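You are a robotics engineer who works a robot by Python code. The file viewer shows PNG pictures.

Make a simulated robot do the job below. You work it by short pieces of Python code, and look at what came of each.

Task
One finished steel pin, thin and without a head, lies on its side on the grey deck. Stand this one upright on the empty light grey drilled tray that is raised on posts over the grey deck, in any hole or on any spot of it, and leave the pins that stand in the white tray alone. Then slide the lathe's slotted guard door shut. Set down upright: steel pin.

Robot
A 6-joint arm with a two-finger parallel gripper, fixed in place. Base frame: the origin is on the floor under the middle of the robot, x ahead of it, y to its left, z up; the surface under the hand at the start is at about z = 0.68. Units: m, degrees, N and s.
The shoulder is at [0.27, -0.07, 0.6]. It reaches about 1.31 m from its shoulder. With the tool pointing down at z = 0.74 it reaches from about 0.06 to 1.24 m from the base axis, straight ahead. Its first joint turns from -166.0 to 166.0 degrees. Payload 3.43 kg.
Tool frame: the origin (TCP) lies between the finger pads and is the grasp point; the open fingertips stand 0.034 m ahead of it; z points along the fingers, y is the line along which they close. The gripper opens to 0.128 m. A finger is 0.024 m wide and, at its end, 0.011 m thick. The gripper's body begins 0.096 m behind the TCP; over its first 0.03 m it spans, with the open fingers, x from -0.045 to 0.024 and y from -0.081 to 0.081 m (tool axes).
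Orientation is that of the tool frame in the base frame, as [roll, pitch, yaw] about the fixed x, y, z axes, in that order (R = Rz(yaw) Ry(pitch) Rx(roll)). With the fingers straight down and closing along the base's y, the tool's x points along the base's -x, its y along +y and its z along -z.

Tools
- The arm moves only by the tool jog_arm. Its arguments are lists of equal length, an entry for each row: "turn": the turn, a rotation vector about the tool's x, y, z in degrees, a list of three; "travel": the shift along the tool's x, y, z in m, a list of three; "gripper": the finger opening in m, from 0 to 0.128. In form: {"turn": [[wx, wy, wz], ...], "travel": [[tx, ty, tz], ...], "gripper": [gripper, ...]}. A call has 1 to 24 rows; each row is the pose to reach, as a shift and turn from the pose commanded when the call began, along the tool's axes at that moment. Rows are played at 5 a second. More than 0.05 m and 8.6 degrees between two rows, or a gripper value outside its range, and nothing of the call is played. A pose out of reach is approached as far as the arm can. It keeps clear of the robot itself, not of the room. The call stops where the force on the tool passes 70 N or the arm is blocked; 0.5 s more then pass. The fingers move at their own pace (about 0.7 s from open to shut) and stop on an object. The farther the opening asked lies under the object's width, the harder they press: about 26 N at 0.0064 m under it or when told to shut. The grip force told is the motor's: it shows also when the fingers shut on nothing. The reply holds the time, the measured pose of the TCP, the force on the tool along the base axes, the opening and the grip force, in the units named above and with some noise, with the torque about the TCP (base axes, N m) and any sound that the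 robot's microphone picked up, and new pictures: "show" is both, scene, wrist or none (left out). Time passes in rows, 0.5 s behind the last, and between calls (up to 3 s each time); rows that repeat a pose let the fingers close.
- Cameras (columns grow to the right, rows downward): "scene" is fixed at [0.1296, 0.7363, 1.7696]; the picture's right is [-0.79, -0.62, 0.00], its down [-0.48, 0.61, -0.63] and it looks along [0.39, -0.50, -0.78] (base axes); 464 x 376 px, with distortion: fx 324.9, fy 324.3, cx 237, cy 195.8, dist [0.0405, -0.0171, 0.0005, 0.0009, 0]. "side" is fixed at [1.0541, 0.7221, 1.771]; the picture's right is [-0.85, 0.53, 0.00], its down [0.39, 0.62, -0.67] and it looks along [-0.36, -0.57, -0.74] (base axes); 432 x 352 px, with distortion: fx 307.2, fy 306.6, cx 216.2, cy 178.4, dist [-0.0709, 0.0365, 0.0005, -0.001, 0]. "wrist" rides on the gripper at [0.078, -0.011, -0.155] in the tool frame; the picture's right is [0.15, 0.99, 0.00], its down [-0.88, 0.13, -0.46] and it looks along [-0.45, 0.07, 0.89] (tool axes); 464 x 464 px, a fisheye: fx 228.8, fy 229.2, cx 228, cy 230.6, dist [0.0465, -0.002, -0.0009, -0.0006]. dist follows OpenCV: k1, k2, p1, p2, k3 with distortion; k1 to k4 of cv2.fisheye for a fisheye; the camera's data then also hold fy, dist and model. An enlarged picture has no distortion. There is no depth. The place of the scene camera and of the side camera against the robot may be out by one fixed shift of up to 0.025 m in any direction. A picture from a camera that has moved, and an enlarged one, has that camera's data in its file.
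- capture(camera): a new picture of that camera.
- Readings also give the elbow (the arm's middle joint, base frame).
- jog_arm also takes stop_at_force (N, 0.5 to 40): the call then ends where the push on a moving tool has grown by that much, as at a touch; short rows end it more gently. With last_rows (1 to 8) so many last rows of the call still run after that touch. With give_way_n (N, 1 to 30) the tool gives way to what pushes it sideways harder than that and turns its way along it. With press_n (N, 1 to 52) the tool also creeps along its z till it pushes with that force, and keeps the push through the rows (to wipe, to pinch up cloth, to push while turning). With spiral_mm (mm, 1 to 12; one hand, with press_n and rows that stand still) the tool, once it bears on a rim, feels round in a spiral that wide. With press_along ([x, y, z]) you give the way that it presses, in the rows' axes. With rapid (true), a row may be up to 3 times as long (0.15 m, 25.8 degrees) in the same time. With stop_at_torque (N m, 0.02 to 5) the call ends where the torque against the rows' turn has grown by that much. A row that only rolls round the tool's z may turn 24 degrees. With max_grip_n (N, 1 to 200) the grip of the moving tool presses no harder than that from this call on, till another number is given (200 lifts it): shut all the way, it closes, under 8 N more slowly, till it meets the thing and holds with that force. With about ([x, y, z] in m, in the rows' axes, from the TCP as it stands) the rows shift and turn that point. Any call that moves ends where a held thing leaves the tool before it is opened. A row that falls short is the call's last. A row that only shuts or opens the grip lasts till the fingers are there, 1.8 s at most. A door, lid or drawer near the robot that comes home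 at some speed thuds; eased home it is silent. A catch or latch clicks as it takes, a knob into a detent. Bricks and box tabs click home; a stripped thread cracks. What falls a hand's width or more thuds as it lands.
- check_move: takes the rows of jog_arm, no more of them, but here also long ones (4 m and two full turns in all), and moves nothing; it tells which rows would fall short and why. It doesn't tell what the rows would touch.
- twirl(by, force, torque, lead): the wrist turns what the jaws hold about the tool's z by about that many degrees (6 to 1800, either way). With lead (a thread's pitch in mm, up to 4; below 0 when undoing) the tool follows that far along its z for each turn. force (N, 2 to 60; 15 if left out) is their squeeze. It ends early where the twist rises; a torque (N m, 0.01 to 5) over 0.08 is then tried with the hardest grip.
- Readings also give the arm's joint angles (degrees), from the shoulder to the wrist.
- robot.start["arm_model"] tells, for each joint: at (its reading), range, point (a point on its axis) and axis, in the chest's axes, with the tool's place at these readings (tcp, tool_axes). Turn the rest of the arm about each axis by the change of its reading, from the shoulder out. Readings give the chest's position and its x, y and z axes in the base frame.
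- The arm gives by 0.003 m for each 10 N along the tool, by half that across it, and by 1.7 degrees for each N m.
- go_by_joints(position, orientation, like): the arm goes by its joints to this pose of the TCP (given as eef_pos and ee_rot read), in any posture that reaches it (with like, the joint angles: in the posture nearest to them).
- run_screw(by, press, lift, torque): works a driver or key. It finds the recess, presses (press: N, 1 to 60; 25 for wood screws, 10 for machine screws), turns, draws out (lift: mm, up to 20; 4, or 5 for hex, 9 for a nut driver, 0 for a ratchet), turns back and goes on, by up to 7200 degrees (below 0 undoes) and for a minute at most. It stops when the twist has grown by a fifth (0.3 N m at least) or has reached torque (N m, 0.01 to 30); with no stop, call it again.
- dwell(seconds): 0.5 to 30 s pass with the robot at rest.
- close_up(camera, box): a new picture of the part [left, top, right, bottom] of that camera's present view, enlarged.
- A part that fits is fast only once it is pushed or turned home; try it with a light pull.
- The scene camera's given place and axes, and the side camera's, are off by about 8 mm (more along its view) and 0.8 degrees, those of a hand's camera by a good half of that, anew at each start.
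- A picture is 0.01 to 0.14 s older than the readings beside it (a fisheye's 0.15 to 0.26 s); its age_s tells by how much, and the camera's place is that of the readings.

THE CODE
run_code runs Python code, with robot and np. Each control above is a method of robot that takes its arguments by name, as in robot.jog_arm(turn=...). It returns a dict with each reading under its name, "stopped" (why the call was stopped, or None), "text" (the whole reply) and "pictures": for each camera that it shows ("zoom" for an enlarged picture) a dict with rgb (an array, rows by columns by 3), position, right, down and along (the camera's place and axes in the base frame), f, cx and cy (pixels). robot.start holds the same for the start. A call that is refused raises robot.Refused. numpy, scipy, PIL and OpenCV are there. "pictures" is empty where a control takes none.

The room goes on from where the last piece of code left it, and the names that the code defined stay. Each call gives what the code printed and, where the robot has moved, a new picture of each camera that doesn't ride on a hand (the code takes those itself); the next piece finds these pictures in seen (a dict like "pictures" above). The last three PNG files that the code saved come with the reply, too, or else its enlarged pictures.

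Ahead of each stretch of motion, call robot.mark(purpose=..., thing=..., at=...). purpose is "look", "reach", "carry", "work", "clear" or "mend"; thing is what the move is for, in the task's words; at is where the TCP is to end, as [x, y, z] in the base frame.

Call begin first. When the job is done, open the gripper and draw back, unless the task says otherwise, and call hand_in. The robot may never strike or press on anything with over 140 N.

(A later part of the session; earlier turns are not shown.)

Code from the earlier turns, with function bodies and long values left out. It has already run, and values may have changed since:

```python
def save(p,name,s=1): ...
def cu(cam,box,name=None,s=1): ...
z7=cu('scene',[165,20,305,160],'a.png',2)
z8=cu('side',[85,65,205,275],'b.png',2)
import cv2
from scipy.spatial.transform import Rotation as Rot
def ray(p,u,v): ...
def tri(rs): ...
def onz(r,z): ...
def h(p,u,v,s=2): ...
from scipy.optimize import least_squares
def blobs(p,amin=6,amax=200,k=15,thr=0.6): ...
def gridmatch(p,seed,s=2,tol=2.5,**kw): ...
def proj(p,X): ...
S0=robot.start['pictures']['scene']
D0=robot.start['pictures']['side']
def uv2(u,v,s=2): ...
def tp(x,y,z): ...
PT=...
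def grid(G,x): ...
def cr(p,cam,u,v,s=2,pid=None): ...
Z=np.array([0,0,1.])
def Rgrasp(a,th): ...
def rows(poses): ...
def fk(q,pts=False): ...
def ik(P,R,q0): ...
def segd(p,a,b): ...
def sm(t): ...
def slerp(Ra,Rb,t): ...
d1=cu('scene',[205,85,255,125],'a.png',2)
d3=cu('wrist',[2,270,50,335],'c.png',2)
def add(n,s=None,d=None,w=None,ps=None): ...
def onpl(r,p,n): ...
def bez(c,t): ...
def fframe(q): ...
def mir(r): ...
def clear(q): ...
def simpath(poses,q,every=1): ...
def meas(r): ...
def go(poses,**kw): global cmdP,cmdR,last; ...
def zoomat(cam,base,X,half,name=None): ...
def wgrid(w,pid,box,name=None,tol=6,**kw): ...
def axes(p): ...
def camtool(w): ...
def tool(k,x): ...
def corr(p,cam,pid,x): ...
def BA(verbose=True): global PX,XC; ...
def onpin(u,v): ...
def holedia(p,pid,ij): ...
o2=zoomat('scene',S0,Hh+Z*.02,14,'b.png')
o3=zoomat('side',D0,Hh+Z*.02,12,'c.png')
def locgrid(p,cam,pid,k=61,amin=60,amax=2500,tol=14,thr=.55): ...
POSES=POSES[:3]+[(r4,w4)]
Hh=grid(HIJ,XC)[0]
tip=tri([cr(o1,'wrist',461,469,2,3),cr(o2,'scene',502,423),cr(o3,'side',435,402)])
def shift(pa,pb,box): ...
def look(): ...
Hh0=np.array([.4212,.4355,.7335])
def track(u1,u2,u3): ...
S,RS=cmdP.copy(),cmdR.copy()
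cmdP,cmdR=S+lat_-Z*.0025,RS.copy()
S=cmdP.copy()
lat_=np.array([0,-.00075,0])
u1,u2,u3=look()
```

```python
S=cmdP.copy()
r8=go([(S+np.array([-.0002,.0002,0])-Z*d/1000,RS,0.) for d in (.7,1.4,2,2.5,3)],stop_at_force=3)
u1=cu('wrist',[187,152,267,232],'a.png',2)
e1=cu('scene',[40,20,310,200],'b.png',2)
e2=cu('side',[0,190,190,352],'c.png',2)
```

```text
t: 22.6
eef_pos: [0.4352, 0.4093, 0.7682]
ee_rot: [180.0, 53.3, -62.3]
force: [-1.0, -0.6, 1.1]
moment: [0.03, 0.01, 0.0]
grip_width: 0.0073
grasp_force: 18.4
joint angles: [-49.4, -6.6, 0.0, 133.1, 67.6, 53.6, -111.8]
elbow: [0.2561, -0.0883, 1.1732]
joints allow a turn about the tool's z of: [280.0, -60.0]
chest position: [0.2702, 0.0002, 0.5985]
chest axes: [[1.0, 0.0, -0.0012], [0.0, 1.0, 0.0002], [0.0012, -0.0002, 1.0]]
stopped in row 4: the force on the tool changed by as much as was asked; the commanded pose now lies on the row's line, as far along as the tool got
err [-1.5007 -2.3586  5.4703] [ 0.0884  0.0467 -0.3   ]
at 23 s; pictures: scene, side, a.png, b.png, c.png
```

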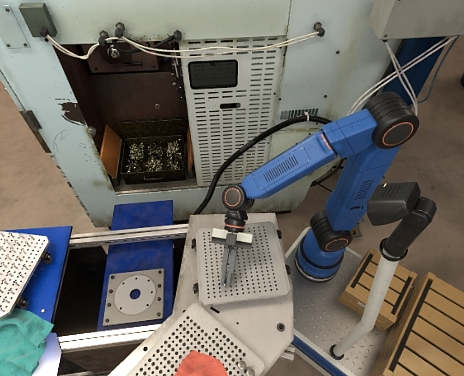

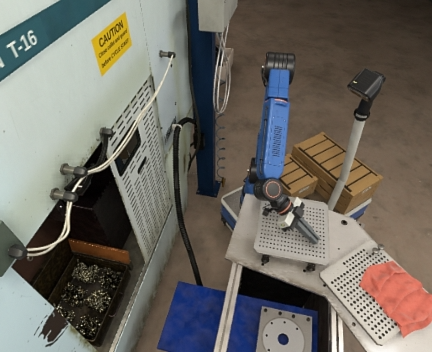

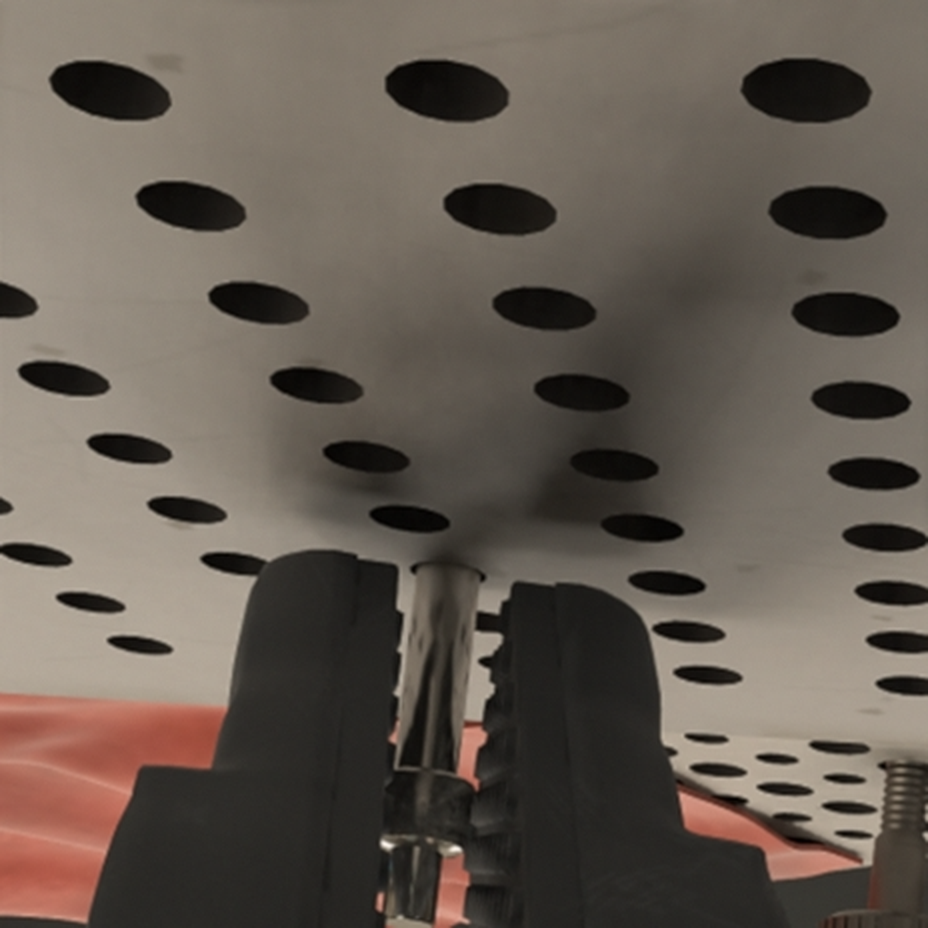

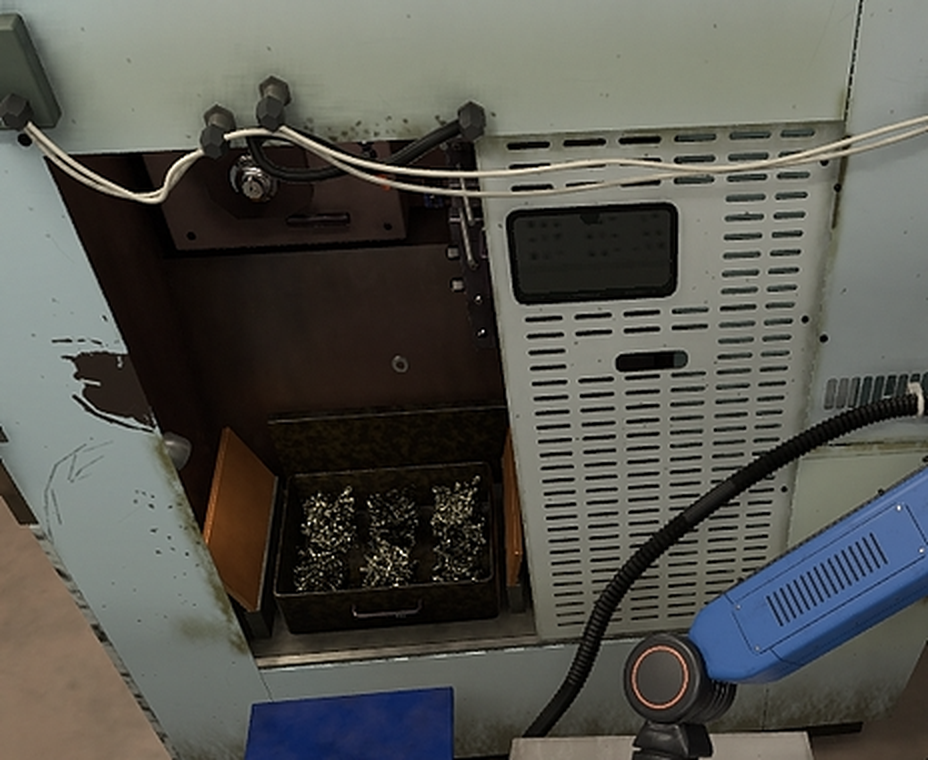

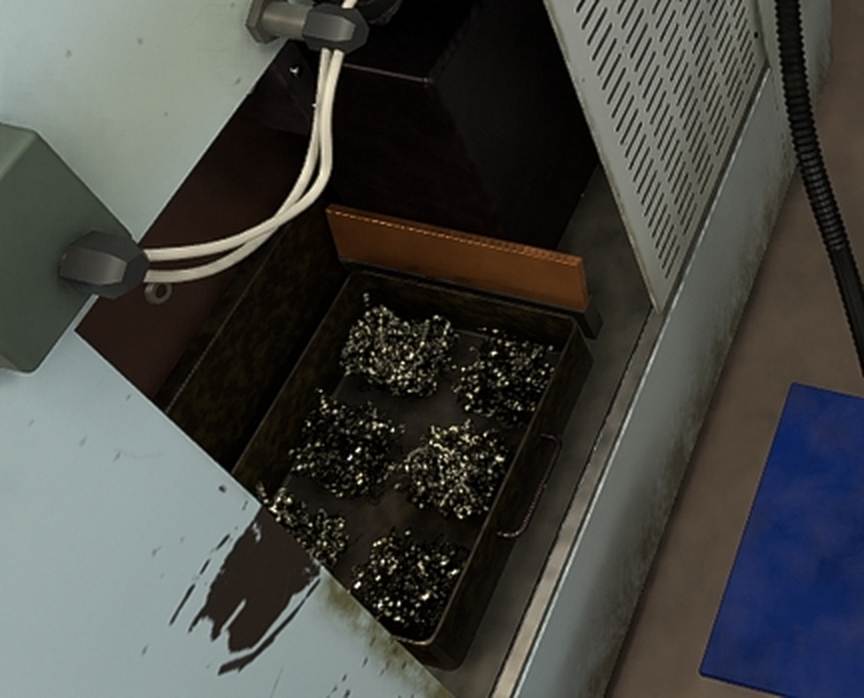

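```python
cmdP,cmdR=S-Z*.0016,RS.copy()
DP=np.array([PX[n] for n in('dA','dB','dC','dE')])
bl=tri([cr(e1,'scene',539,640),cr(e2,'side',660,312)]);print('door bottom left',bl)
tl=tri([cr(e1,'scene',47,153),cr(e2,'side',76,331)]);print('opening top left',tl)
tr=tri([cr(z7,'scene',742,84),cr(z8,'side',452,33)]);print('door top right',tr)
Q=np.r_[DP,[bl[0]]];c=Q.mean(0);_,_,Vt=np.linalg.svd((Q-c)[:,:2]);sd_=np.r_[Vt[0],0]*np.sign(Vt[0][0]);nn=np.cross(sd_,Z);print('slide',sd_,'into',nn,(Q-c)@nn)
D0p=DP.mean(0)
def dc(X): return np.array([(X-D0p)@sd_,(X-D0p)@nn,X[2]])
for nm,p,u in[('slotL',d1,(269,403)),('slotR',d1,(661,382)),('slotT',d1,(460,344)),('slotB',d1,(460,445)),('slotB inner',d1,(460,437)),('wall edge',d1,(587,385)),('door L top',e1,(474,141)),('door L mid',e1,(503,370)),('door L bot',e1,(539,640)),('open L top',e1,(47,153)),('open L mid',e1,(140,385)),('open L bot',e1,(256,664)),('door R',e1,(815,350))]:
    print(nm,dc(onpl(cr(p,'scene',*u),D0p,nn)))
print(dc(tl[0]),dc(tr[0]),dc(bl[0]))
def curve(pa,ca,ua,pb,cb,ub,sa=2,sb=2):
    ub=np.array(ub,float);t=np.linspace(0,len(ub)-1,300);UB=np.c_[np.interp(t,range(len(ub)),ub[:,0]),np.interp(t,range(len(ub)),ub[:,1])]
    RB=[cr(pb,cb,*u,sb) for u in UB];out=[]
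    for u in ua:
        ra=cr(pa,ca,*u,sa);X,e=min((tri([ra,rb]) for rb in RB),key=lambda z:z[1][0]);out.append(X);print(X,dc(X),round(e[0],4))
    return np.array(out)
print('hose');HO=curve(e1,'scene',[(918,402),(830,430),(740,480),(680,528),(615,590),(580,670),(537,732)],D0,'side',[(445,315),(440,400),(445,500),(455,570),(478,640),(500,712)],2,2.5)
print('leads');LE=curve(e1,'scene',[(860,150),(700,178),(560,186),(420,190),(330,160)],D0,'side',[(430,145),(415,200),(385,245),(345,305),(310,370),(265,415),(215,435)],2,2.5)
print(dc(tri([cr(e1,'scene',155,200),cr(e2,'side',315,200)])[0]))
print('blue plate',tri([cr(e1,'scene',453,688),cr(e2,'side',793,383)]))
```

```text
door bottom left (array([ 0.9817, -0.0095,  0.3998]), [0.0024006845205103012, 0.002400684520510471])
opening top left (array([1.2681, 0.2841, 1.1906]), [0.0027909137949726774, 0.002790913794972899])
door top right (array([ 0.7169, -0.2706,  1.1882]), [0.00038694168767788276, 0.0003869416876774715])
slide [0.7062 0.708  0.    ] into [ 0.708  -0.7062  0.    ] [ 0.     -0.0002 -0.      0.0004 -0.0002]
slotL [0.069  0.     0.9058]
slotR [-0.0196 -0.      0.9049]
slotT [0.0259 0.     0.9185]
slotB [0.026 0.    0.891]
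slotB inner [0.026  0.     0.8933]
wall edge [-0.0028  0.      0.9053]
door L top [0.2031 0.     1.1839]
door L mid [0.2033 0.     0.9062]
door L bot [0.2009 0.     0.3965]
open L top [0.6092 0.     1.1907]
open L mid [0.6183 0.     0.9168]
open L bot [0.6297 0.     0.3955]
door R [-0.1757  0.      0.9071]
[ 0.6095 -0.0048  1.1906] [-0.1725 -0.0033  1.1882] [ 0.1993 -0.0003  0.3998]
hose
[ 0.5996 -0.3452  0.8436] [-0.3082 -0.0338  0.8436] 0.0004
[ 0.6605 -0.2385  0.8362] [-0.1897 -0.066   0.8362] 0.0001
[ 0.7193 -0.1349  0.7936] [-0.0748 -0.0975  0.7936] 0.0003
[ 0.7565 -0.0628  0.7417] [ 0.0026 -0.122   0.7417] 0.0003
[0.7926 0.0235 0.6756] [ 0.0891 -0.1575  0.6756] 0.0004
[0.8029 0.0881 0.5649] [ 0.1422 -0.1958  0.5649] 0.0005
[0.8157 0.1675 0.4966] [ 0.2074 -0.2428  0.4966] 0.0002
leads
[ 0.6702 -0.2258  1.1925] [-0.1738 -0.0681  1.1925] 0.0001
[ 0.7888 -0.1233  1.1655] [-0.0175 -0.0565  1.1655] 0.0002
[ 0.886  -0.0231  1.1651] [ 0.1221 -0.0584  1.1651] 0.0001
[0.9883 0.068  1.1634] [ 0.2588 -0.0503  1.1634] 0.0
[1.0641 0.1089 1.1861] [ 0.3413 -0.0255  1.1861] 0.0016
[ 0.5091 -0.0589  1.1676]
blue plate (array([0.9131, 0.2153, 0.5646]), [0.0002819594802047786, 0.00028195948020473554])
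at 23 s; pictures: none, as the robot has not moved
```

```python
def dw(s,n,z): return np.r_[(D0p+s*sd_+n*nn)[:2],z]
OFF=np.array([-.0007,-.0025,.0012])
q8=np.array(r8['joint angles'])
for nm,x in[('up',Z),('+s',sd_),('-s',-sd_)]:
    Rd=np.c_[x,np.cross(nn,x),nn]
    print(nm,np.degrees(Rot.from_matrix(cmdR.T@Rd).magnitude()))
    for s,n in[(.04,-.08),(.04,-.02),(.47,-.02),(.45,-.15)]:
        q,c=ik(dw(s,n,.905),Rd,[-20,5,0,120,-95,70,0]);print('  ',q.round(0),c<1e-9)
```

```text
up 143.6221558991853
   [ -26.   -5.    0.  133. -102.   75.  -50.] True
   [ -19.   -2.    0.  131. -107.   70.  -48.] True
   [-32.  35.   0.  76. -95.  78. -68.] True
   [-41.  31.   0.  83. -92.  86. -66.] True
+s 166.0870447961247
   [ -26.   -5.    0.  133. -102.   75. -140.] True
   [ -19.   -2.    0.  131. -107.   70. -138.] True
   [ -32.   35.    0.   76.  -95.   78. -158.] True
   [ -41.   31.    0.   83.  -92.   86. -156.] True
-s 142.63385234995613
   [ -26.   -5.    0.  133. -102.   75.   40.] True
   [ -19.   -2.    0.  131. -107.   70.   42.] True
   [-32.  35.   0.  76. -95.  78.  22.] True
   [-41.  31.   0.  83. -92.  86.  24.] True
at 23 s; pictures: none, as the robot has not moved
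```

```python
S=cmdP.copy();back=-RS[:,2]
robot.mark(purpose='clear',thing='steel pin',at=(S+OFF+back*.05+Z*.015).tolist())
r9=go([(S,RS,.03)]+[(S+(back*.05+Z*.015)*t,RS,.03) for t in(.08,.3,.65,1)])
u2=zoomat('scene',S0,Hh0+Z*.02,14,'b.png');u3=zoomat('side',D0,Hh0+Z*.02,12,'c.png');u1=cu('wrist',[177,122,287,232],'a.png',2)
```

```text
t: 24.3
eef_pos: [0.4546, 0.3741, 0.8117]
ee_rot: [179.9, 53.4, -62.4]
force: [-0.3, -0.2, -0.7]
moment: [-0.02, 0.0, -0.01]
grip_width: 0.0295
grasp_force: 0.1
joint angles: [-43.8, -10.3, 0.0, 130.6, 62.2, 60.5, -107.5]
elbow: [0.2289, -0.1088, 1.1705]
joints allow a turn about the tool's z of: [280.0, -60.0]
chest position: [0.2703, 0.0002, 0.5985]
chest axes: [[1.0, 0.0001, -0.0013], [-0.0001, 1.0, 0.0002], [0.0013, -0.0002, 1.0]]
err [-1.0967 -2.0084  2.6191] [ 0.149   0.1461 -0.3198]
at 24 s; pictures: scene, side, b.png, c.png, a.png
```

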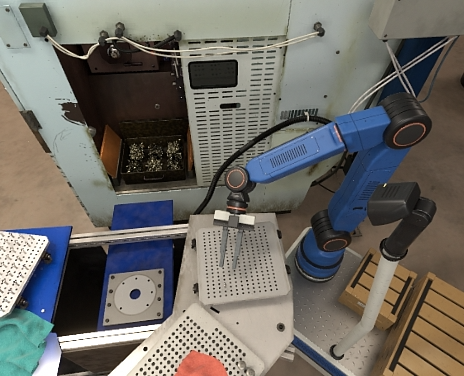

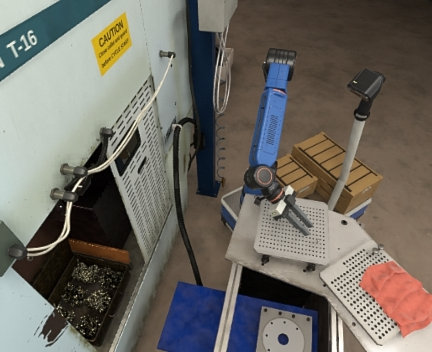

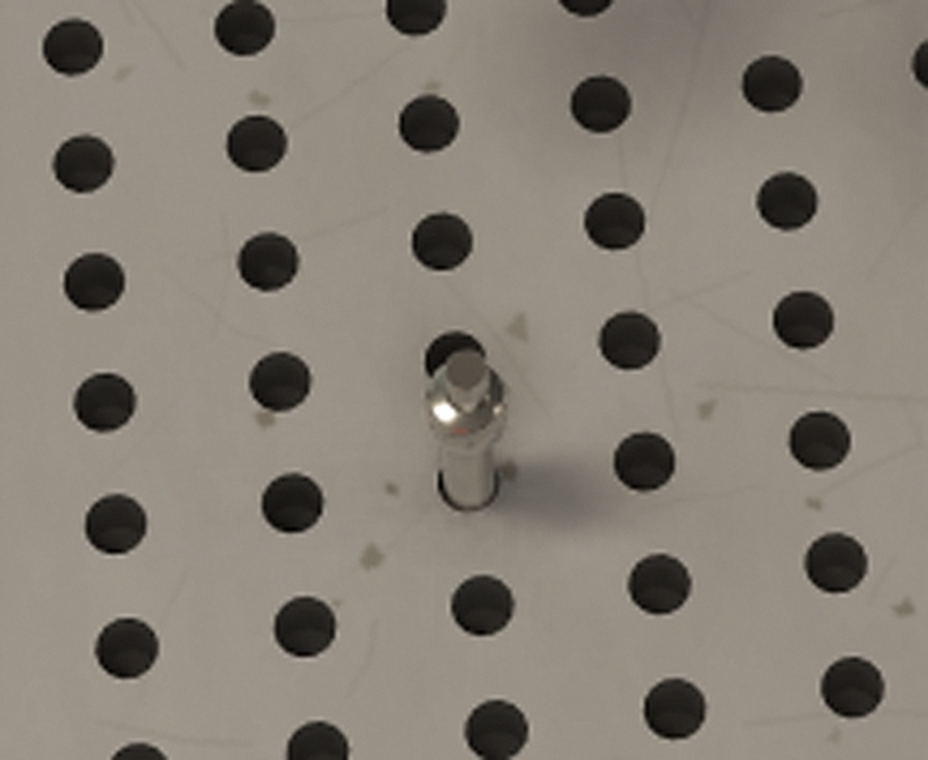

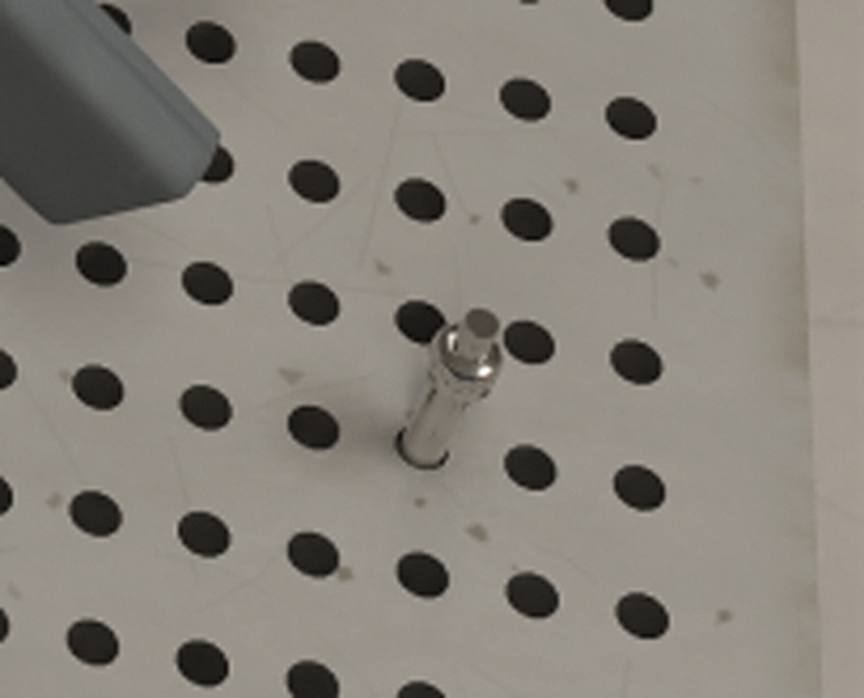

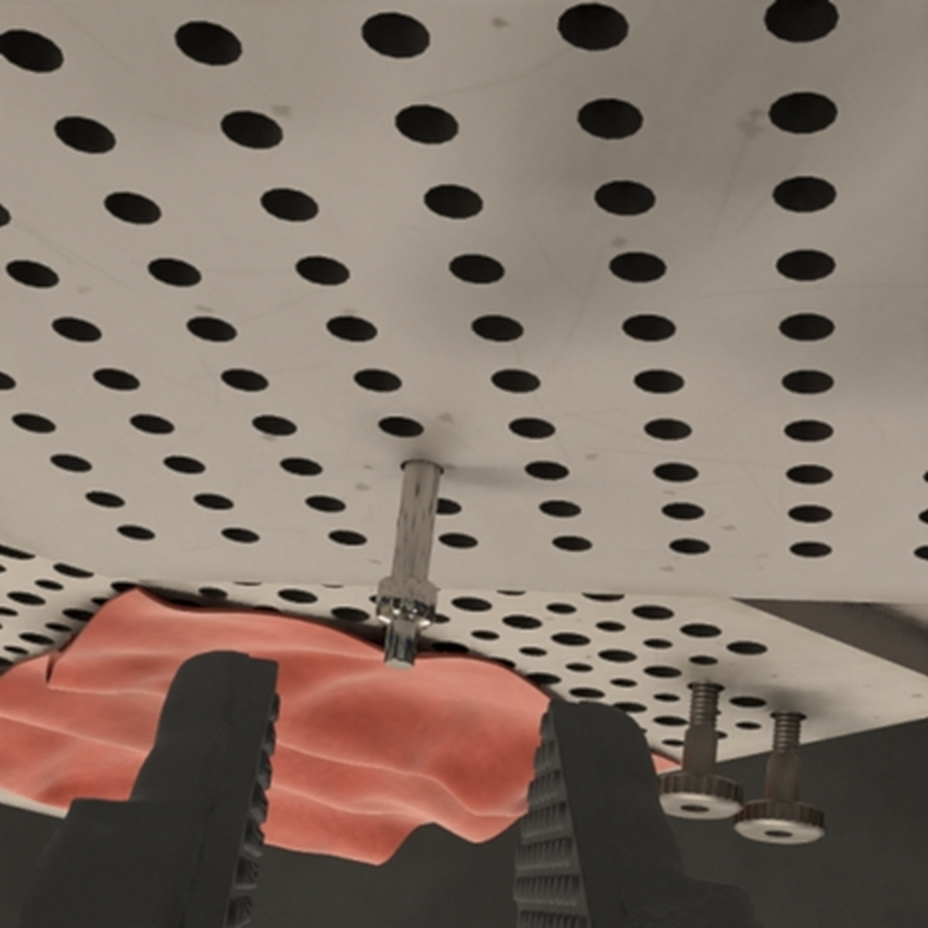

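```python
tp_=tri([cr(u2,'scene',466,370),cr(u3,'side',482,323)]);print('pin top',(tp_[0]-Hh)*1000)
Rd=np.c_[-sd_,np.cross(nn,-sd_),nn]
Pd=dw(.040,-.034-.025,.9048)-OFF
S,RS=cmdP.copy(),cmdR.copy()
path=[(bez([S,S+np.array([.07,-.06,.09]),Pd-nn*.10,Pd],sm(t)),slerp(RS,Rd,.35*t+.65*sm(t)),max(0,.03*(1-2*t))) for t in np.linspace(0,1,25)[1:]]
path=[(P,R,(.03 if i<5 else 0.)) for i,(P,R,g) in enumerate(path)]
q=simpath(path,r9['joint angles'])
GP=np.array([[0,0,.034],[0,0,-.03],[.1,-.011,-.155]]+[[x,y,z] for x in(-.045,.03) for y in(-.1,0,.1) for z in(-.096,-.17)])
def dense(C): return np.array([C[i]+(C[i+1]-C[i])*t for i in range(len(C)-1) for t in np.linspace(0,1,8)])
def obst(path):
    X=np.concatenate([P+GP@R.T for P,R,g in path])
    print('minz',X[:,2].min(),'hose',np.linalg.norm(X[:,None]-dense(HO)[None],axis=2).min(),'leads',np.linalg.norm(X[:,None]-dense(LE)[None],axis=2).min(),'n',((X-D0p)@nn).max())
obst(path)
print(robot.check_move(**rows(path))['text'])
```

```text
pin top [-0.1398 -0.0005 29.4998]
[0.4568 0.3752 0.8104] [ -45.  -11.    0.  131.   61.   58. -106.] 4e-32 0.217 [0.002 2.55 ]
[0.46   0.3723 0.8143] [ -45.  -12.    0.  130.   58.   55. -102.] 3e-32 0.216 [0.006 3.435]
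[0.4656 0.367  0.8202] [-46. -14.   0. 130.  54.  52. -97.] 3e-32 0.214 [0.01 4.24]
[0.4738 0.3586 0.8277] [-47. -16.   0. 129.  49.  49. -91.] 4e-32 0.213 [0.014 4.964]
[0.4849 0.3467 0.8362] [-48. -18.   0. 129.  42.  47. -84.] 1e-31 0.212 [0.018 5.608]
[0.4991 0.3306 0.8453] [-48. -19.   0. 128.  33.  45. -76.] 8e-32 0.211 [0.023 6.171]
[0.5166 0.3101 0.8545] [-48. -21.   0. 127.  24.  44. -67.] 1e-31 0.211 [0.028 6.654]
[0.5371 0.2853 0.8633] [-48. -23.   0. 127.  14.  43. -59.] 5e-32 0.211 [0.033 7.056]
[0.5605 0.2563 0.8714] [-47. -24.   0. 127.   4.  43. -51.] 5e-32 0.213 [0.038 7.378]
[0.5862 0.2239 0.8787] [-45. -25.   0. 127.  -6.  43. -45.] 2e-32 0.216 [0.042 7.62 ]
[0.6135 0.1891 0.8849] [-43. -25.   0. 127. -15.  43. -39.] 4e-32 0.22 [0.045 7.781]
[0.6417 0.1529 0.8901] [-40. -26.   0. 127. -25.  43. -33.] 7e-32 0.225 [0.046 7.861]
[0.6699 0.1166 0.8942] [-37. -25.   0. 128. -34.  42. -26.] 4e-32 0.23 [0.046 7.861]
[0.6972 0.0813 0.8974] [-34. -25.   0. 129. -45.  41. -19.] 2e-31 0.234 [0.045 7.781]
[0.723  0.0484 0.8997] [-32. -23.   0. 130. -56.  41. -10.] 4e-32 0.236 [0.042 7.62 ]
[0.7464 0.0187 0.9013] [-29. -21.   0. 131. -67.  43.  -1.] 3e-31 0.238 [0.038 7.378]
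[ 0.767  -0.0071  0.9023] [-27. -19.   0. 132. -77.  45.   9.] 3e-32 0.239 [0.033 7.056]
[ 0.7845 -0.0286  0.903 ] [-26. -17.   0. 132. -85.  49.  17.] 1e-31 0.24 [0.028 6.654]
[ 0.7989 -0.0457  0.9033] [-25. -14.   0. 133. -92.  53.  24.] 2e-31 0.231 [0.022 6.171]
[ 0.81   -0.0586  0.9035] [-24. -11.   0. 133. -97.  58.  29.] 1e-32 0.224 [0.017 5.608]
[ 0.8183 -0.0678  0.9036] [ -24.   -9.    0.  133. -100.   63.   34.] 2e-31 0.221 [0.012 4.964]
[ 0.8239 -0.0738  0.9036] [ -24.   -7.    0.  133. -102.   67.   37.] 7e-32 0.219 [0.008 4.24 ]
[ 0.8272 -0.0772  0.9036] [ -24.   -5.    0.  133. -103.   71.   39.] 3e-32 0.219 [0.005 3.435]
[ 0.8283 -0.0783  0.9036] [ -24.   -4.    0.  132. -104.   74.   41.] 5e-32 0.219 [0.002 2.55 ]
minz 0.789286141762275 hose 0.06942887435067067 leads 0.17445821168313688 n -0.026269823105929225
every row is in reach
at 24 s; pictures: scene, side
```

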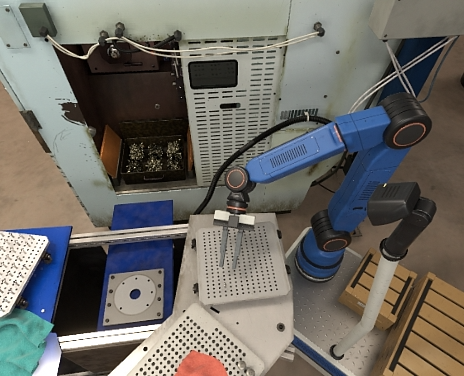

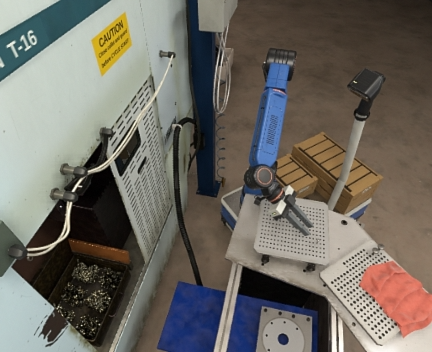

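```python
CB=curve(S0,'scene',[(968,110),(995,175),(1030,240),(1035,300),(1000,350)],D0,'side',[(560,85),(570,150),(572,220),(565,270),(548,285)],2.5,2.5)
print(onz(cr(D0,'side',545,492,2.5),0),onz(cr(D0,'side',492,484,2.5),0))
q=np.array(r9['joint angles']);EL=[]
for P,R,g in path:
    q,c=ik(P,R,q);EL.append(fk(q,True)[2][3])
EL=np.array(EL);print(EL.min(0),EL.max(0),np.linalg.norm(EL[:,None]-CB[None],axis=2).min())
```

```text
[ 0.3851 -0.2891  1.2592] [-0.4199 -0.2252  1.2592] 0.0014
[ 0.335  -0.3453  1.1691] [-0.4951 -0.221   1.1691] 0.0001
[ 0.2679 -0.4248  1.0568] [-0.5988 -0.2124  1.0568] 0.0002
[ 0.2257 -0.4775  0.938 ] [-0.6659 -0.205   0.938 ] 0.0002
[ 0.2334 -0.4651  0.8391] [-0.6517 -0.2083  0.8391] 0.0
[ 0.2952 -0.4564  0.    ] [ 0.4121 -0.5652  0.    ]
[ 0.1068 -0.211   1.1354] [ 0.2772 -0.0662  1.1742] 0.23353842074001524
at 24 s; pictures: none, as the robot has not moved
```

```python
robot.mark(purpose='reach',thing="lathe's slotted guard door",at=dw(.042,-.034+.012,.9048).tolist())
r10=go(path)
w5=robot.capture(camera='wrist')['pictures']['wrist'];save(w5,'a.png',2)
v1=cu('wrist',[165,150,285,290],'b.png',2)
v2=cu('scene',[205,85,255,125],'c.png',2)
```

```text
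t: 29.6
eef_pos: [0.8277, -0.0801, 0.9077]
ee_rot: [-90.0, 0.1, -134.6]
force: [-0.1, 1.1, 0.3]
moment: [0.02, -0.03, 0.0]
grip_width: 0.0
grasp_force: 20.8
joint angles: [-23.8, -4.4, 0.0, 132.4, -103.7, 73.1, 40.0]
elbow: [0.2714, -0.0706, 1.1773]
joints allow a turn about the tool's z of: [130.0, -210.0]
chest position: [0.2704, 0.0001, 0.5985]
chest axes: [[1.0, 0.0, -0.0014], [0.0, 1.0, 0.0004], [0.0014, -0.0004, 1.0]]
err [-0.5929 -1.8019  4.1   ] [ 0.071  -0.0704  0.3248]
at 30 s; pictures: scene, side, a.png, b.png, c.png
```

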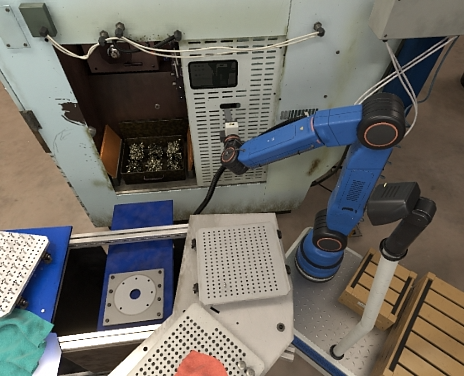

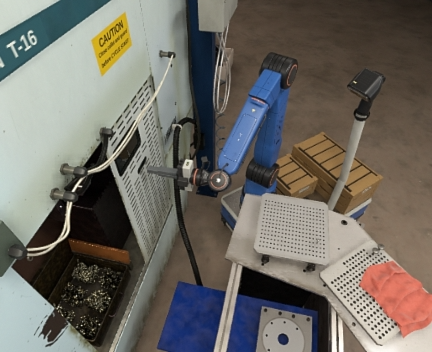

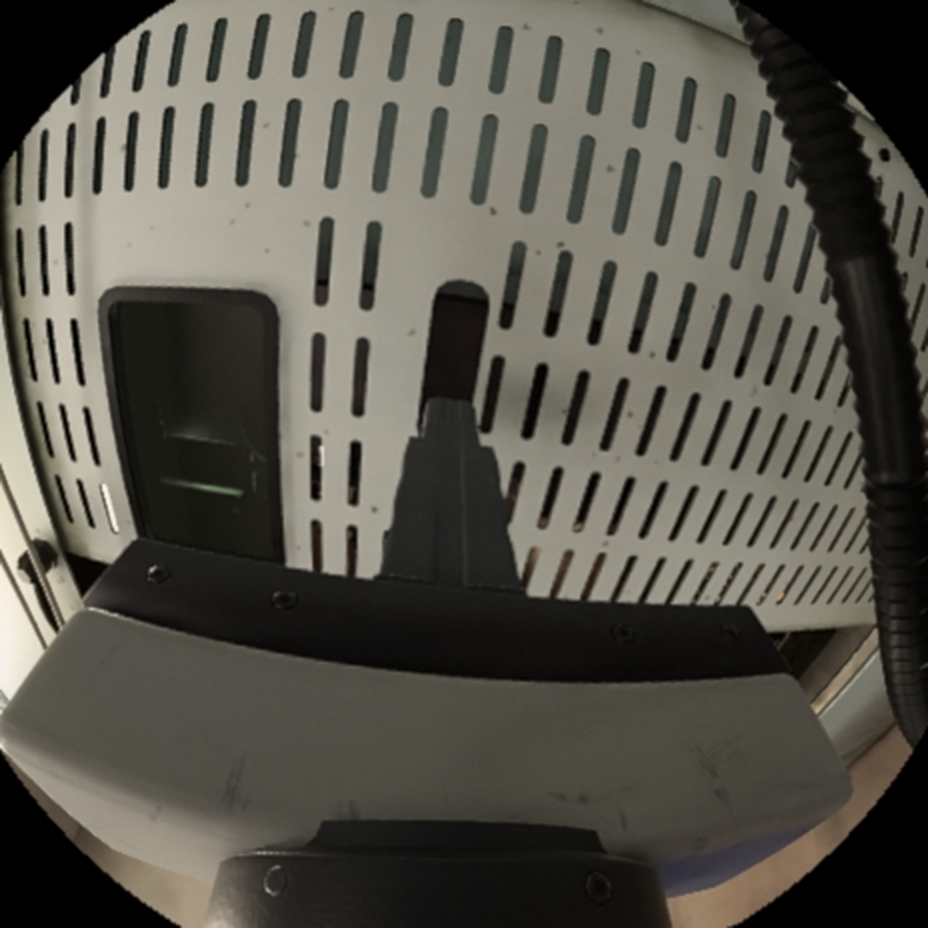

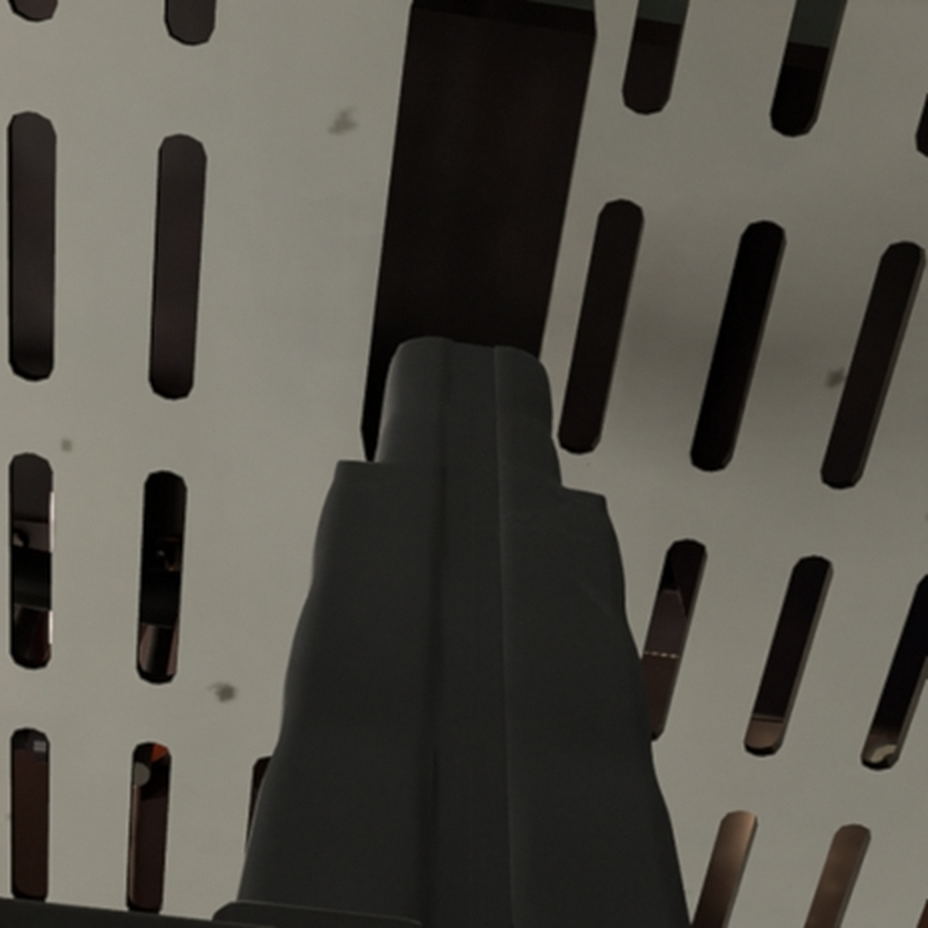

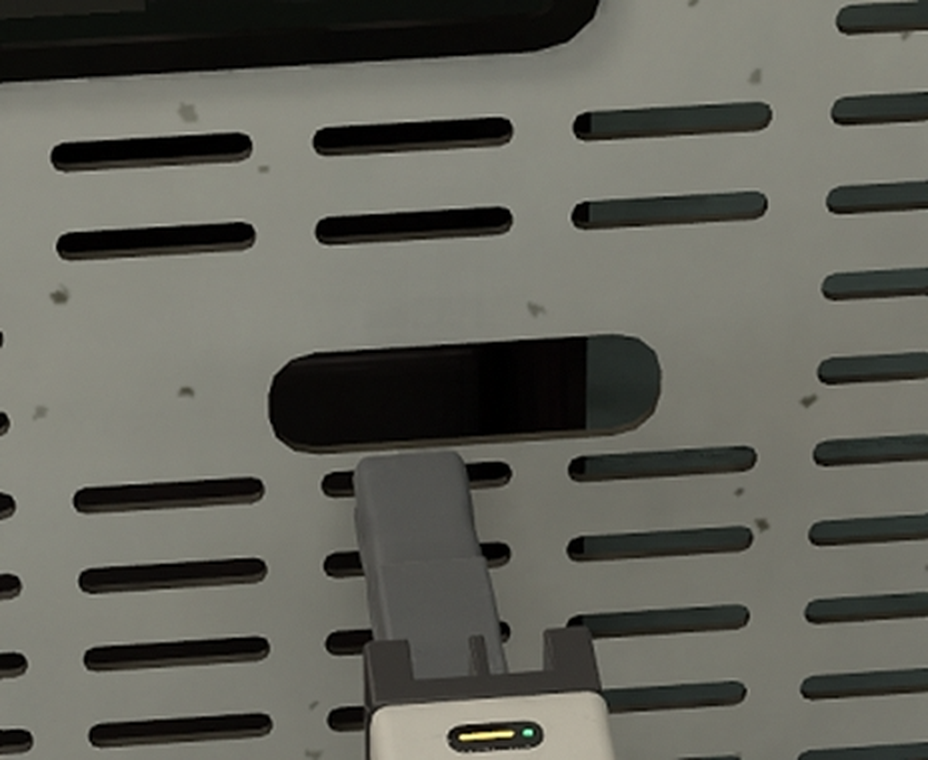

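```python
POSES=POSES[:4]+[(r10,w5)]
v3=cu('wrist',[180,80,320,220],'a.png',2)
PT['dA']=PT['dA'][:3]+[('wrist',4,v1,uv2(343,123))]
PT['dE']=PT['dE'][:2]+[]
PT['dD']=[('scene',None,d1,uv2(408,620)),('wrist',0,d3,uv2(662,163)),('wrist',4,v1,uv2(835,378))]
PT['dF']=[('scene',None,d1,uv2(59,296)),('wrist',4,v1,uv2(225,692))]
PT['dG']=[('scene',None,d1,uv2(264,169)),('wrist',0,d3,uv2(363,672)),('wrist',4,v1,uv2(67,445))]
BA(False)
Pc,Rc=tool(4,XC)
for n in('dA','dB','dC','dD','dE','dF','dG'): print(n,dc(PX[n]),Rc.T@(PX[n]-Pc))
Dn=np.mean([PX[n] for n in('dA','dD','dF','dG')],axis=0)
for nm,u in[('top',(408,50)),('top',(375,330)),('bot',(593,55)),('bot',(545,335))]: X=onpl(cr(v1,'wrist',*u,2,4),Dn,nn);print(nm,dc(X),Rc.T@(X-Pc))
for nm,u in[('f top',(390,375)),('f bot',(549,385)),('f top2',(376,458)),('f bot2',(561,482))]: print(nm,Rc.T@(onpl(cr(v1,'wrist',*u,2,4),Pc+Rc[:,0]*.0105,Rc[:,0])-Pc))
print('tip',dc(Pc+Rc[:,2]*.034),'slotL',dc(onpl(cr(d1,'scene',269,403),Dn,nn)))
```

```text
cost 3567.5700917832514 scene [-1.5152  0.6039 -0.9722] [ 0.0012 -0.0042  0.0008] side [-0.0292 -0.1986 -0.3999] [ 0.0017  0.0054 -0.0079] 
wrist [-0.0694  0.4512 -0.3805] [ 0.0018  0.0004 -0.0055] sd [0.0595 0.0569 0.0641] [0.0003 0.0003 0.0004] shift [0.0199 0.0158 0.0021] 
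tray [ 0.2873  0.3335  0.7349 -0.7688  0.0135  0.0187 -0.0019 -0.0021] [0.0004 0.0004 0.0005 0.001  0.     0.    ]
pose 0 [0.4007 0.4679 1.121 ] [-0.0172 -0.3336  0.1912] [0.0006 0.0016 0.0054] [0.4008, 0.4694, 1.1176]
pose 1 [0.2337 0.4726 0.7465] [ 0.1025 -0.2043  0.0052] [-0.0001 -0.0003 -0.0013] [0.2327, 0.4738, 0.7492]
pose 2 [0.2301 0.4746 0.7141] [ 0.1164 -0.1193 -0.0171] [ 0.0001 -0.0019  0.0007] [0.2302, 0.4754, 0.7154]
pose 3 [0.438  0.4087 0.7868] [-0.2596  0.1609  0.1474] [ 0.0035 -0.0003  0.0007] [0.4355, 0.4076, 0.7861]
pose 4 [ 0.8236 -0.0797  0.903 ] [-0.2267  0.2603 -0.1168] [-0.0038  0.0017 -0.0036] [0.8277, -0.0801, 0.9077]
dA [0.0106 0.0204 0.9281] [ 0.0279 -0.0251  0.0828]
dB [-0.0496  0.0149  0.9032] [0.0879 0.0003 0.077 ]
dC [-0.0402  0.0152  0.8683] [0.0782 0.0351 0.0775]
dD [0.0355 0.0156 0.8351] [0.0023 0.0678 0.0783]
dE [0.0926 0.016  0.9132] [-0.0543 -0.0108  0.0788]
dF [0.1209 0.0181 0.9381] [-0.0824 -0.0359  0.081 ]
dG [0.0739 0.0191 0.9708] [-0.035  -0.0683  0.0817]
top [-0.0049  0.0183  0.9186] [ 0.0433 -0.0154  0.0807]
top [0.0425 0.0183 0.9177] [-0.0041 -0.015   0.0809]
bot [-0.0089  0.0183  0.8892] [0.0471 0.0139 0.0807]
bot [0.0386 0.0183 0.8883] [-0.0004  0.0146  0.0809]
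f top [ 0.0105 -0.0109  0.0222]
f bot [0.0105 0.011  0.0273]
f top2 [ 0.0105 -0.011  -0.0052]
f bot2 [ 0.0105  0.0111 -0.0045]
tip [ 0.0381 -0.0286  0.9029] slotL [0.0737 0.0183 0.9069]
at 30 s; pictures: a.png
```

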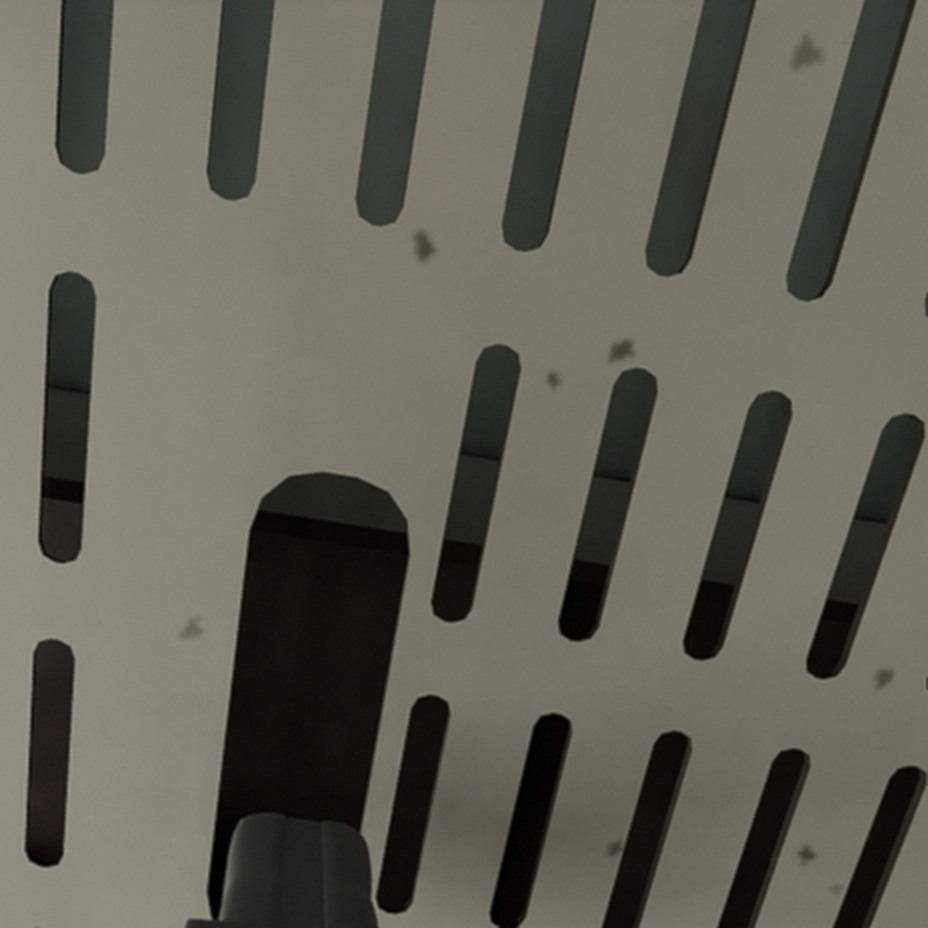

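```python
PT['dD']=[('scene',None,d1,uv2(408,620)),('wrist',4,v1,uv2(835,378))]
PT['dH']=[('scene',None,d1,uv2(571,741)),('wrist',0,d3,uv2(662,163)),('wrist',4,v3,uv2(883,678))]
PT['dB']=PT['dB'][:3]+[('wrist',4,v3,uv2(424,246))];PT['dC']=PT['dC'][:3]+[('wrist',4,v3,uv2(621,350))]
BA(True)
Pc,Rc=tool(4,XC)
for n in('dA','dB','dC','dD','dE','dF','dG','dH'): print(n,dc(PX[n]),Rc.T@(PX[n]-Pc))
Dn=np.mean([PX[n] for n in('dA','dD','dF','dG')],axis=0)
for nm,u in[('top',(408,50)),('top',(375,330)),('bot',(593,55)),('bot',(545,335))]: X=onpl(cr(v1,'wrist',*u,2,4),Dn,nn);print(nm,dc(X),Rc.T@(X-Pc))
for nm,u in[('f top',(390,375)),('f bot',(549,385)),('f top2',(376,458)),('f bot2',(561,482))]: print(nm,Rc.T@(onpl(cr(v1,'wrist',*u,2,4),Pc+Rc[:,0]*.0105,Rc[:,0])-Pc))
print('tip',dc(Pc+Rc[:,2]*.034),'slotL',dc(onpl(cr(d1,'scene',269,403),Dn,nn)))
print([dc(tri(r)[0]) for r in([cr(e1,'scene',539,640),cr(e2,'side',660,312)],[cr(e1,'scene',47,153),cr(e2,'side',76,331)],[cr(z7,'scene',742,84),cr(z8,'side',452,33)])])
```

```text
grid scene None 0.216; grid side None 0.188; grid wrist 0 0.064; grid wrist 1 0.068; grid wrist 2 0.035; grid wrist 3 0.174; grid wrist 3 0.182; grid scene None 0.372; grid side None 0.393; kn scene 0 [-0.8 -0.4]; kn scene 0 [-1.   0.4]; kn side 0 [-0.4 -0.2]; kn side 0 [-0.5 -1.5]; kn wrist 0 [ 1.  -0.7]; kn wrist 0 [1.5 0.5]; kn wrist 0 [-1.6 -0.5]; kn wrist 0 [-1.2 -0.4]; kn wrist 1 [ 3.9 -0.2]; kn wrist 1 [-2.8 -1.5]; kn side 1 [-0.1  1.6]; kn side 1 [-0.2  2.4]; kn side 2 [-0.3  1. ]; kn side 2 [0.8 1.3]; 
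 hole [0.3294 0.4863 0.6793] [[-0.0, -0.1], [0.4, 0.3], [-0.7, -0.2], [-0.2, -0.1], [-0.1, 0.3]]
 washer [0.214  0.4103 0.68  ] [[-0.4, -0.5], [0.1, 0.1], [-0.1, 0.3], [0.0, 0.3], [0.3, 0.5]]
 corner [0.1627 0.4146 0.6789] [[-0.1, -1.4], [-0.5, 0.4], [-0.1, -0.7], [-0.9, 1.0]]
 shank [0.2578 0.448  0.6827] [[-0.1, -0.9], [0.2, -0.7], [-1.3, -0.6], [0.4, -0.8], [-1.0, 1.2]]
 stub [0.2303 0.4757 0.6844] [[-0.1, -0.0], [-0.5, 0.1], [0.1, -0.2], [0.5, 1.4], [-0.5, -1.2]]
 bigh [0.2566 0.5479 0.6913] [[0.1, -0.1], [-0.0, 0.2], [-0.9, -0.1], [-0.2, 0.2], [-0.2, 0.4]]
 corner2 [0.476  0.0533 0.6783] [[-0.4, -0.1], [-0.2, -0.4], [0.2, -0.4]]
 dA [ 0.8505 -0.149   0.9286] [[-0.7, 0.1], [-0.2, -0.7], [-0.1, -0.8], [-0.0, 0.0]]
 dB [ 0.8057 -0.1935  0.8992] [[-0.5, -0.0], [-0.1, -0.3], [0.2, -0.5], [-0.1, -0.2]]
 dC [ 0.8123 -0.1868  0.8653] [[-0.8, -0.3], [0.1, -1.0], [0.1, -0.6], [0.3, 0.1]]
 dE [ 0.9063 -0.0935  0.9118] [[-0.3, 0.6], [-0.3, -0.8]]
 dD [ 0.8705 -0.1281  0.8445] [[0.2, -0.2], [0.1, 0.2]]
 dF [ 0.9254 -0.0746  0.9395] [[0.1, -0.1], [0.1, 0.1]]
 dG [ 0.8929 -0.107   0.969 ] [[-0.6, 0.0], [-0.5, -0.7], [-0.1, -0.0]]
 dH [ 0.8426 -0.1552  0.8054] [[-0.2, -0.1], [-0.4, -0.2], [0.1, 0.2]]
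cost 247.76005892387576 scene [-1.4208  0.7509 -0.6364] [-0.0016 -0.0018  0.0033] side [-0.0372  0.1889 -0.1083] [ 0.0013  0.0022 -0.0006] 
wrist [-0.0507  0.3178  0.0719] [ 0.0019  0.0004 -0.0022] sd [0.0591 0.0562 0.0602] [0.0003 0.0003 0.0004] shift [ 0.0178  0.0125 -0.0069] 
tray [ 0.2855  0.3356  0.7344 -0.7768  0.0134  0.0185 -0.0011 -0.0021] [0.0004 0.0004 0.0005 0.0009 0.     0.    ]
pose 0 [0.4004 0.4672 1.1178] [ 0.0165 -0.0801  0.0366] [0.0004 0.0009 0.0022] [0.4008, 0.4694, 1.1176]
pose 1 [0.2333 0.4736 0.7471] [-0.0235 -0.0243 -0.0191] [-0.0005  0.0007 -0.0007] [0.2327, 0.4738, 0.7492]
pose 2 [0.2297 0.4755 0.715 ] [-0.0096  0.0579 -0.0421] [-0.0003 -0.001   0.0016] [0.2302, 0.4754, 0.7154]
pose 3 [0.4356 0.4075 0.7858] [-0.0441 -0.1025 -0.0677] [ 0.0011 -0.0014 -0.0002] [0.4355, 0.4076, 0.7861]
pose 4 [ 0.827  -0.0797  0.9057] [0.043  0.0059 0.0015] [-0.0004  0.0017 -0.0009] [0.8277, -0.0801, 0.9077]
dA [0.0079 0.0053 0.9286] [ 0.0329 -0.023   0.0652]
dB [-0.0553  0.0051  0.8992] [0.096  0.0064 0.0646]
dC [-0.0458  0.005   0.8653] [0.0866 0.0404 0.0647]
dD [0.0367 0.0048 0.8445] [0.004 0.061 0.065]
dE [0.0866 0.0057 0.9118] [-0.0458 -0.0063  0.0662]
dF [0.1134 0.0058 0.9395] [-0.0726 -0.034   0.0664]
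dG [0.0676 0.0057 0.969 ] [-0.0268 -0.0635  0.0659]
dH [-0.0021  0.0042  0.8054] [0.0427 0.1001 0.0642]
top [-0.004   0.0054  0.9202] [ 0.0448 -0.0146  0.0652]
top [0.0398 0.0054 0.9201] [ 0.001  -0.0146  0.0655]
bot [-0.0074  0.0054  0.8931] [0.0481 0.0125 0.0653]
bot [0.0366 0.0054 0.8928] [0.0042 0.0127 0.0656]
f top [ 0.0105 -0.0109  0.0217]
f bot [0.0105 0.0106 0.0261]
f top2 [ 0.0105 -0.011  -0.0053]
f bot2 [ 0.0105  0.0106 -0.005 ]
tip [ 0.0406 -0.0262  0.9056] slotL [0.0678 0.0054 0.9077]
[array([0.1988, 0.0058, 0.3984]), array([0.6118, 0.001 , 1.1943]), array([-0.1752,  0.0014,  1.1921])]
at 30 s; pictures: none, as the robot has not moved
```

```python
S,RS=cmdP.copy(),cmdR.copy()
r11=go([(S+(Z*.0008+sd_*.002)*min(1,2*t)+nn*.0465*t,RS,0.) for t in (.2,.4,.6,.8,1)],stop_at_force=8)
v1=cu('wrist',[165,150,285,290],'b.png',2)
v2=cu('scene',[205,85,255,125],'c.png',2)
v4=cu('wrist',[150,2,400,110],'a.png',2)
```

```text
t: 32.0
eef_pos: [0.8609, -0.1123, 0.9086]
ee_rot: [-90.0, 0.0, -134.6]
force: [-0.3, 0.3, -0.3]
moment: [0.0, -0.02, -0.01]
grip_width: 0.0
grasp_force: 20.0
joint angles: [-18.2, -2.5, 0.0, 130.4, -107.6, 68.9, 41.2]
elbow: [0.2891, -0.0648, 1.1765]
joints allow a turn about the tool's z of: [130.0, -210.0]
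chest position: [0.2705, 0.0001, 0.5985]
chest axes: [[1.0, 0.0, -0.0015], [0.0, 1.0, 0.0005], [0.0015, -0.0005, 1.0]]
err [-1.7288 -2.5807  4.2   ] [-0.     -0.      0.3248]
at 32 s; pictures: scene, side, b.png, c.png, a.png
```

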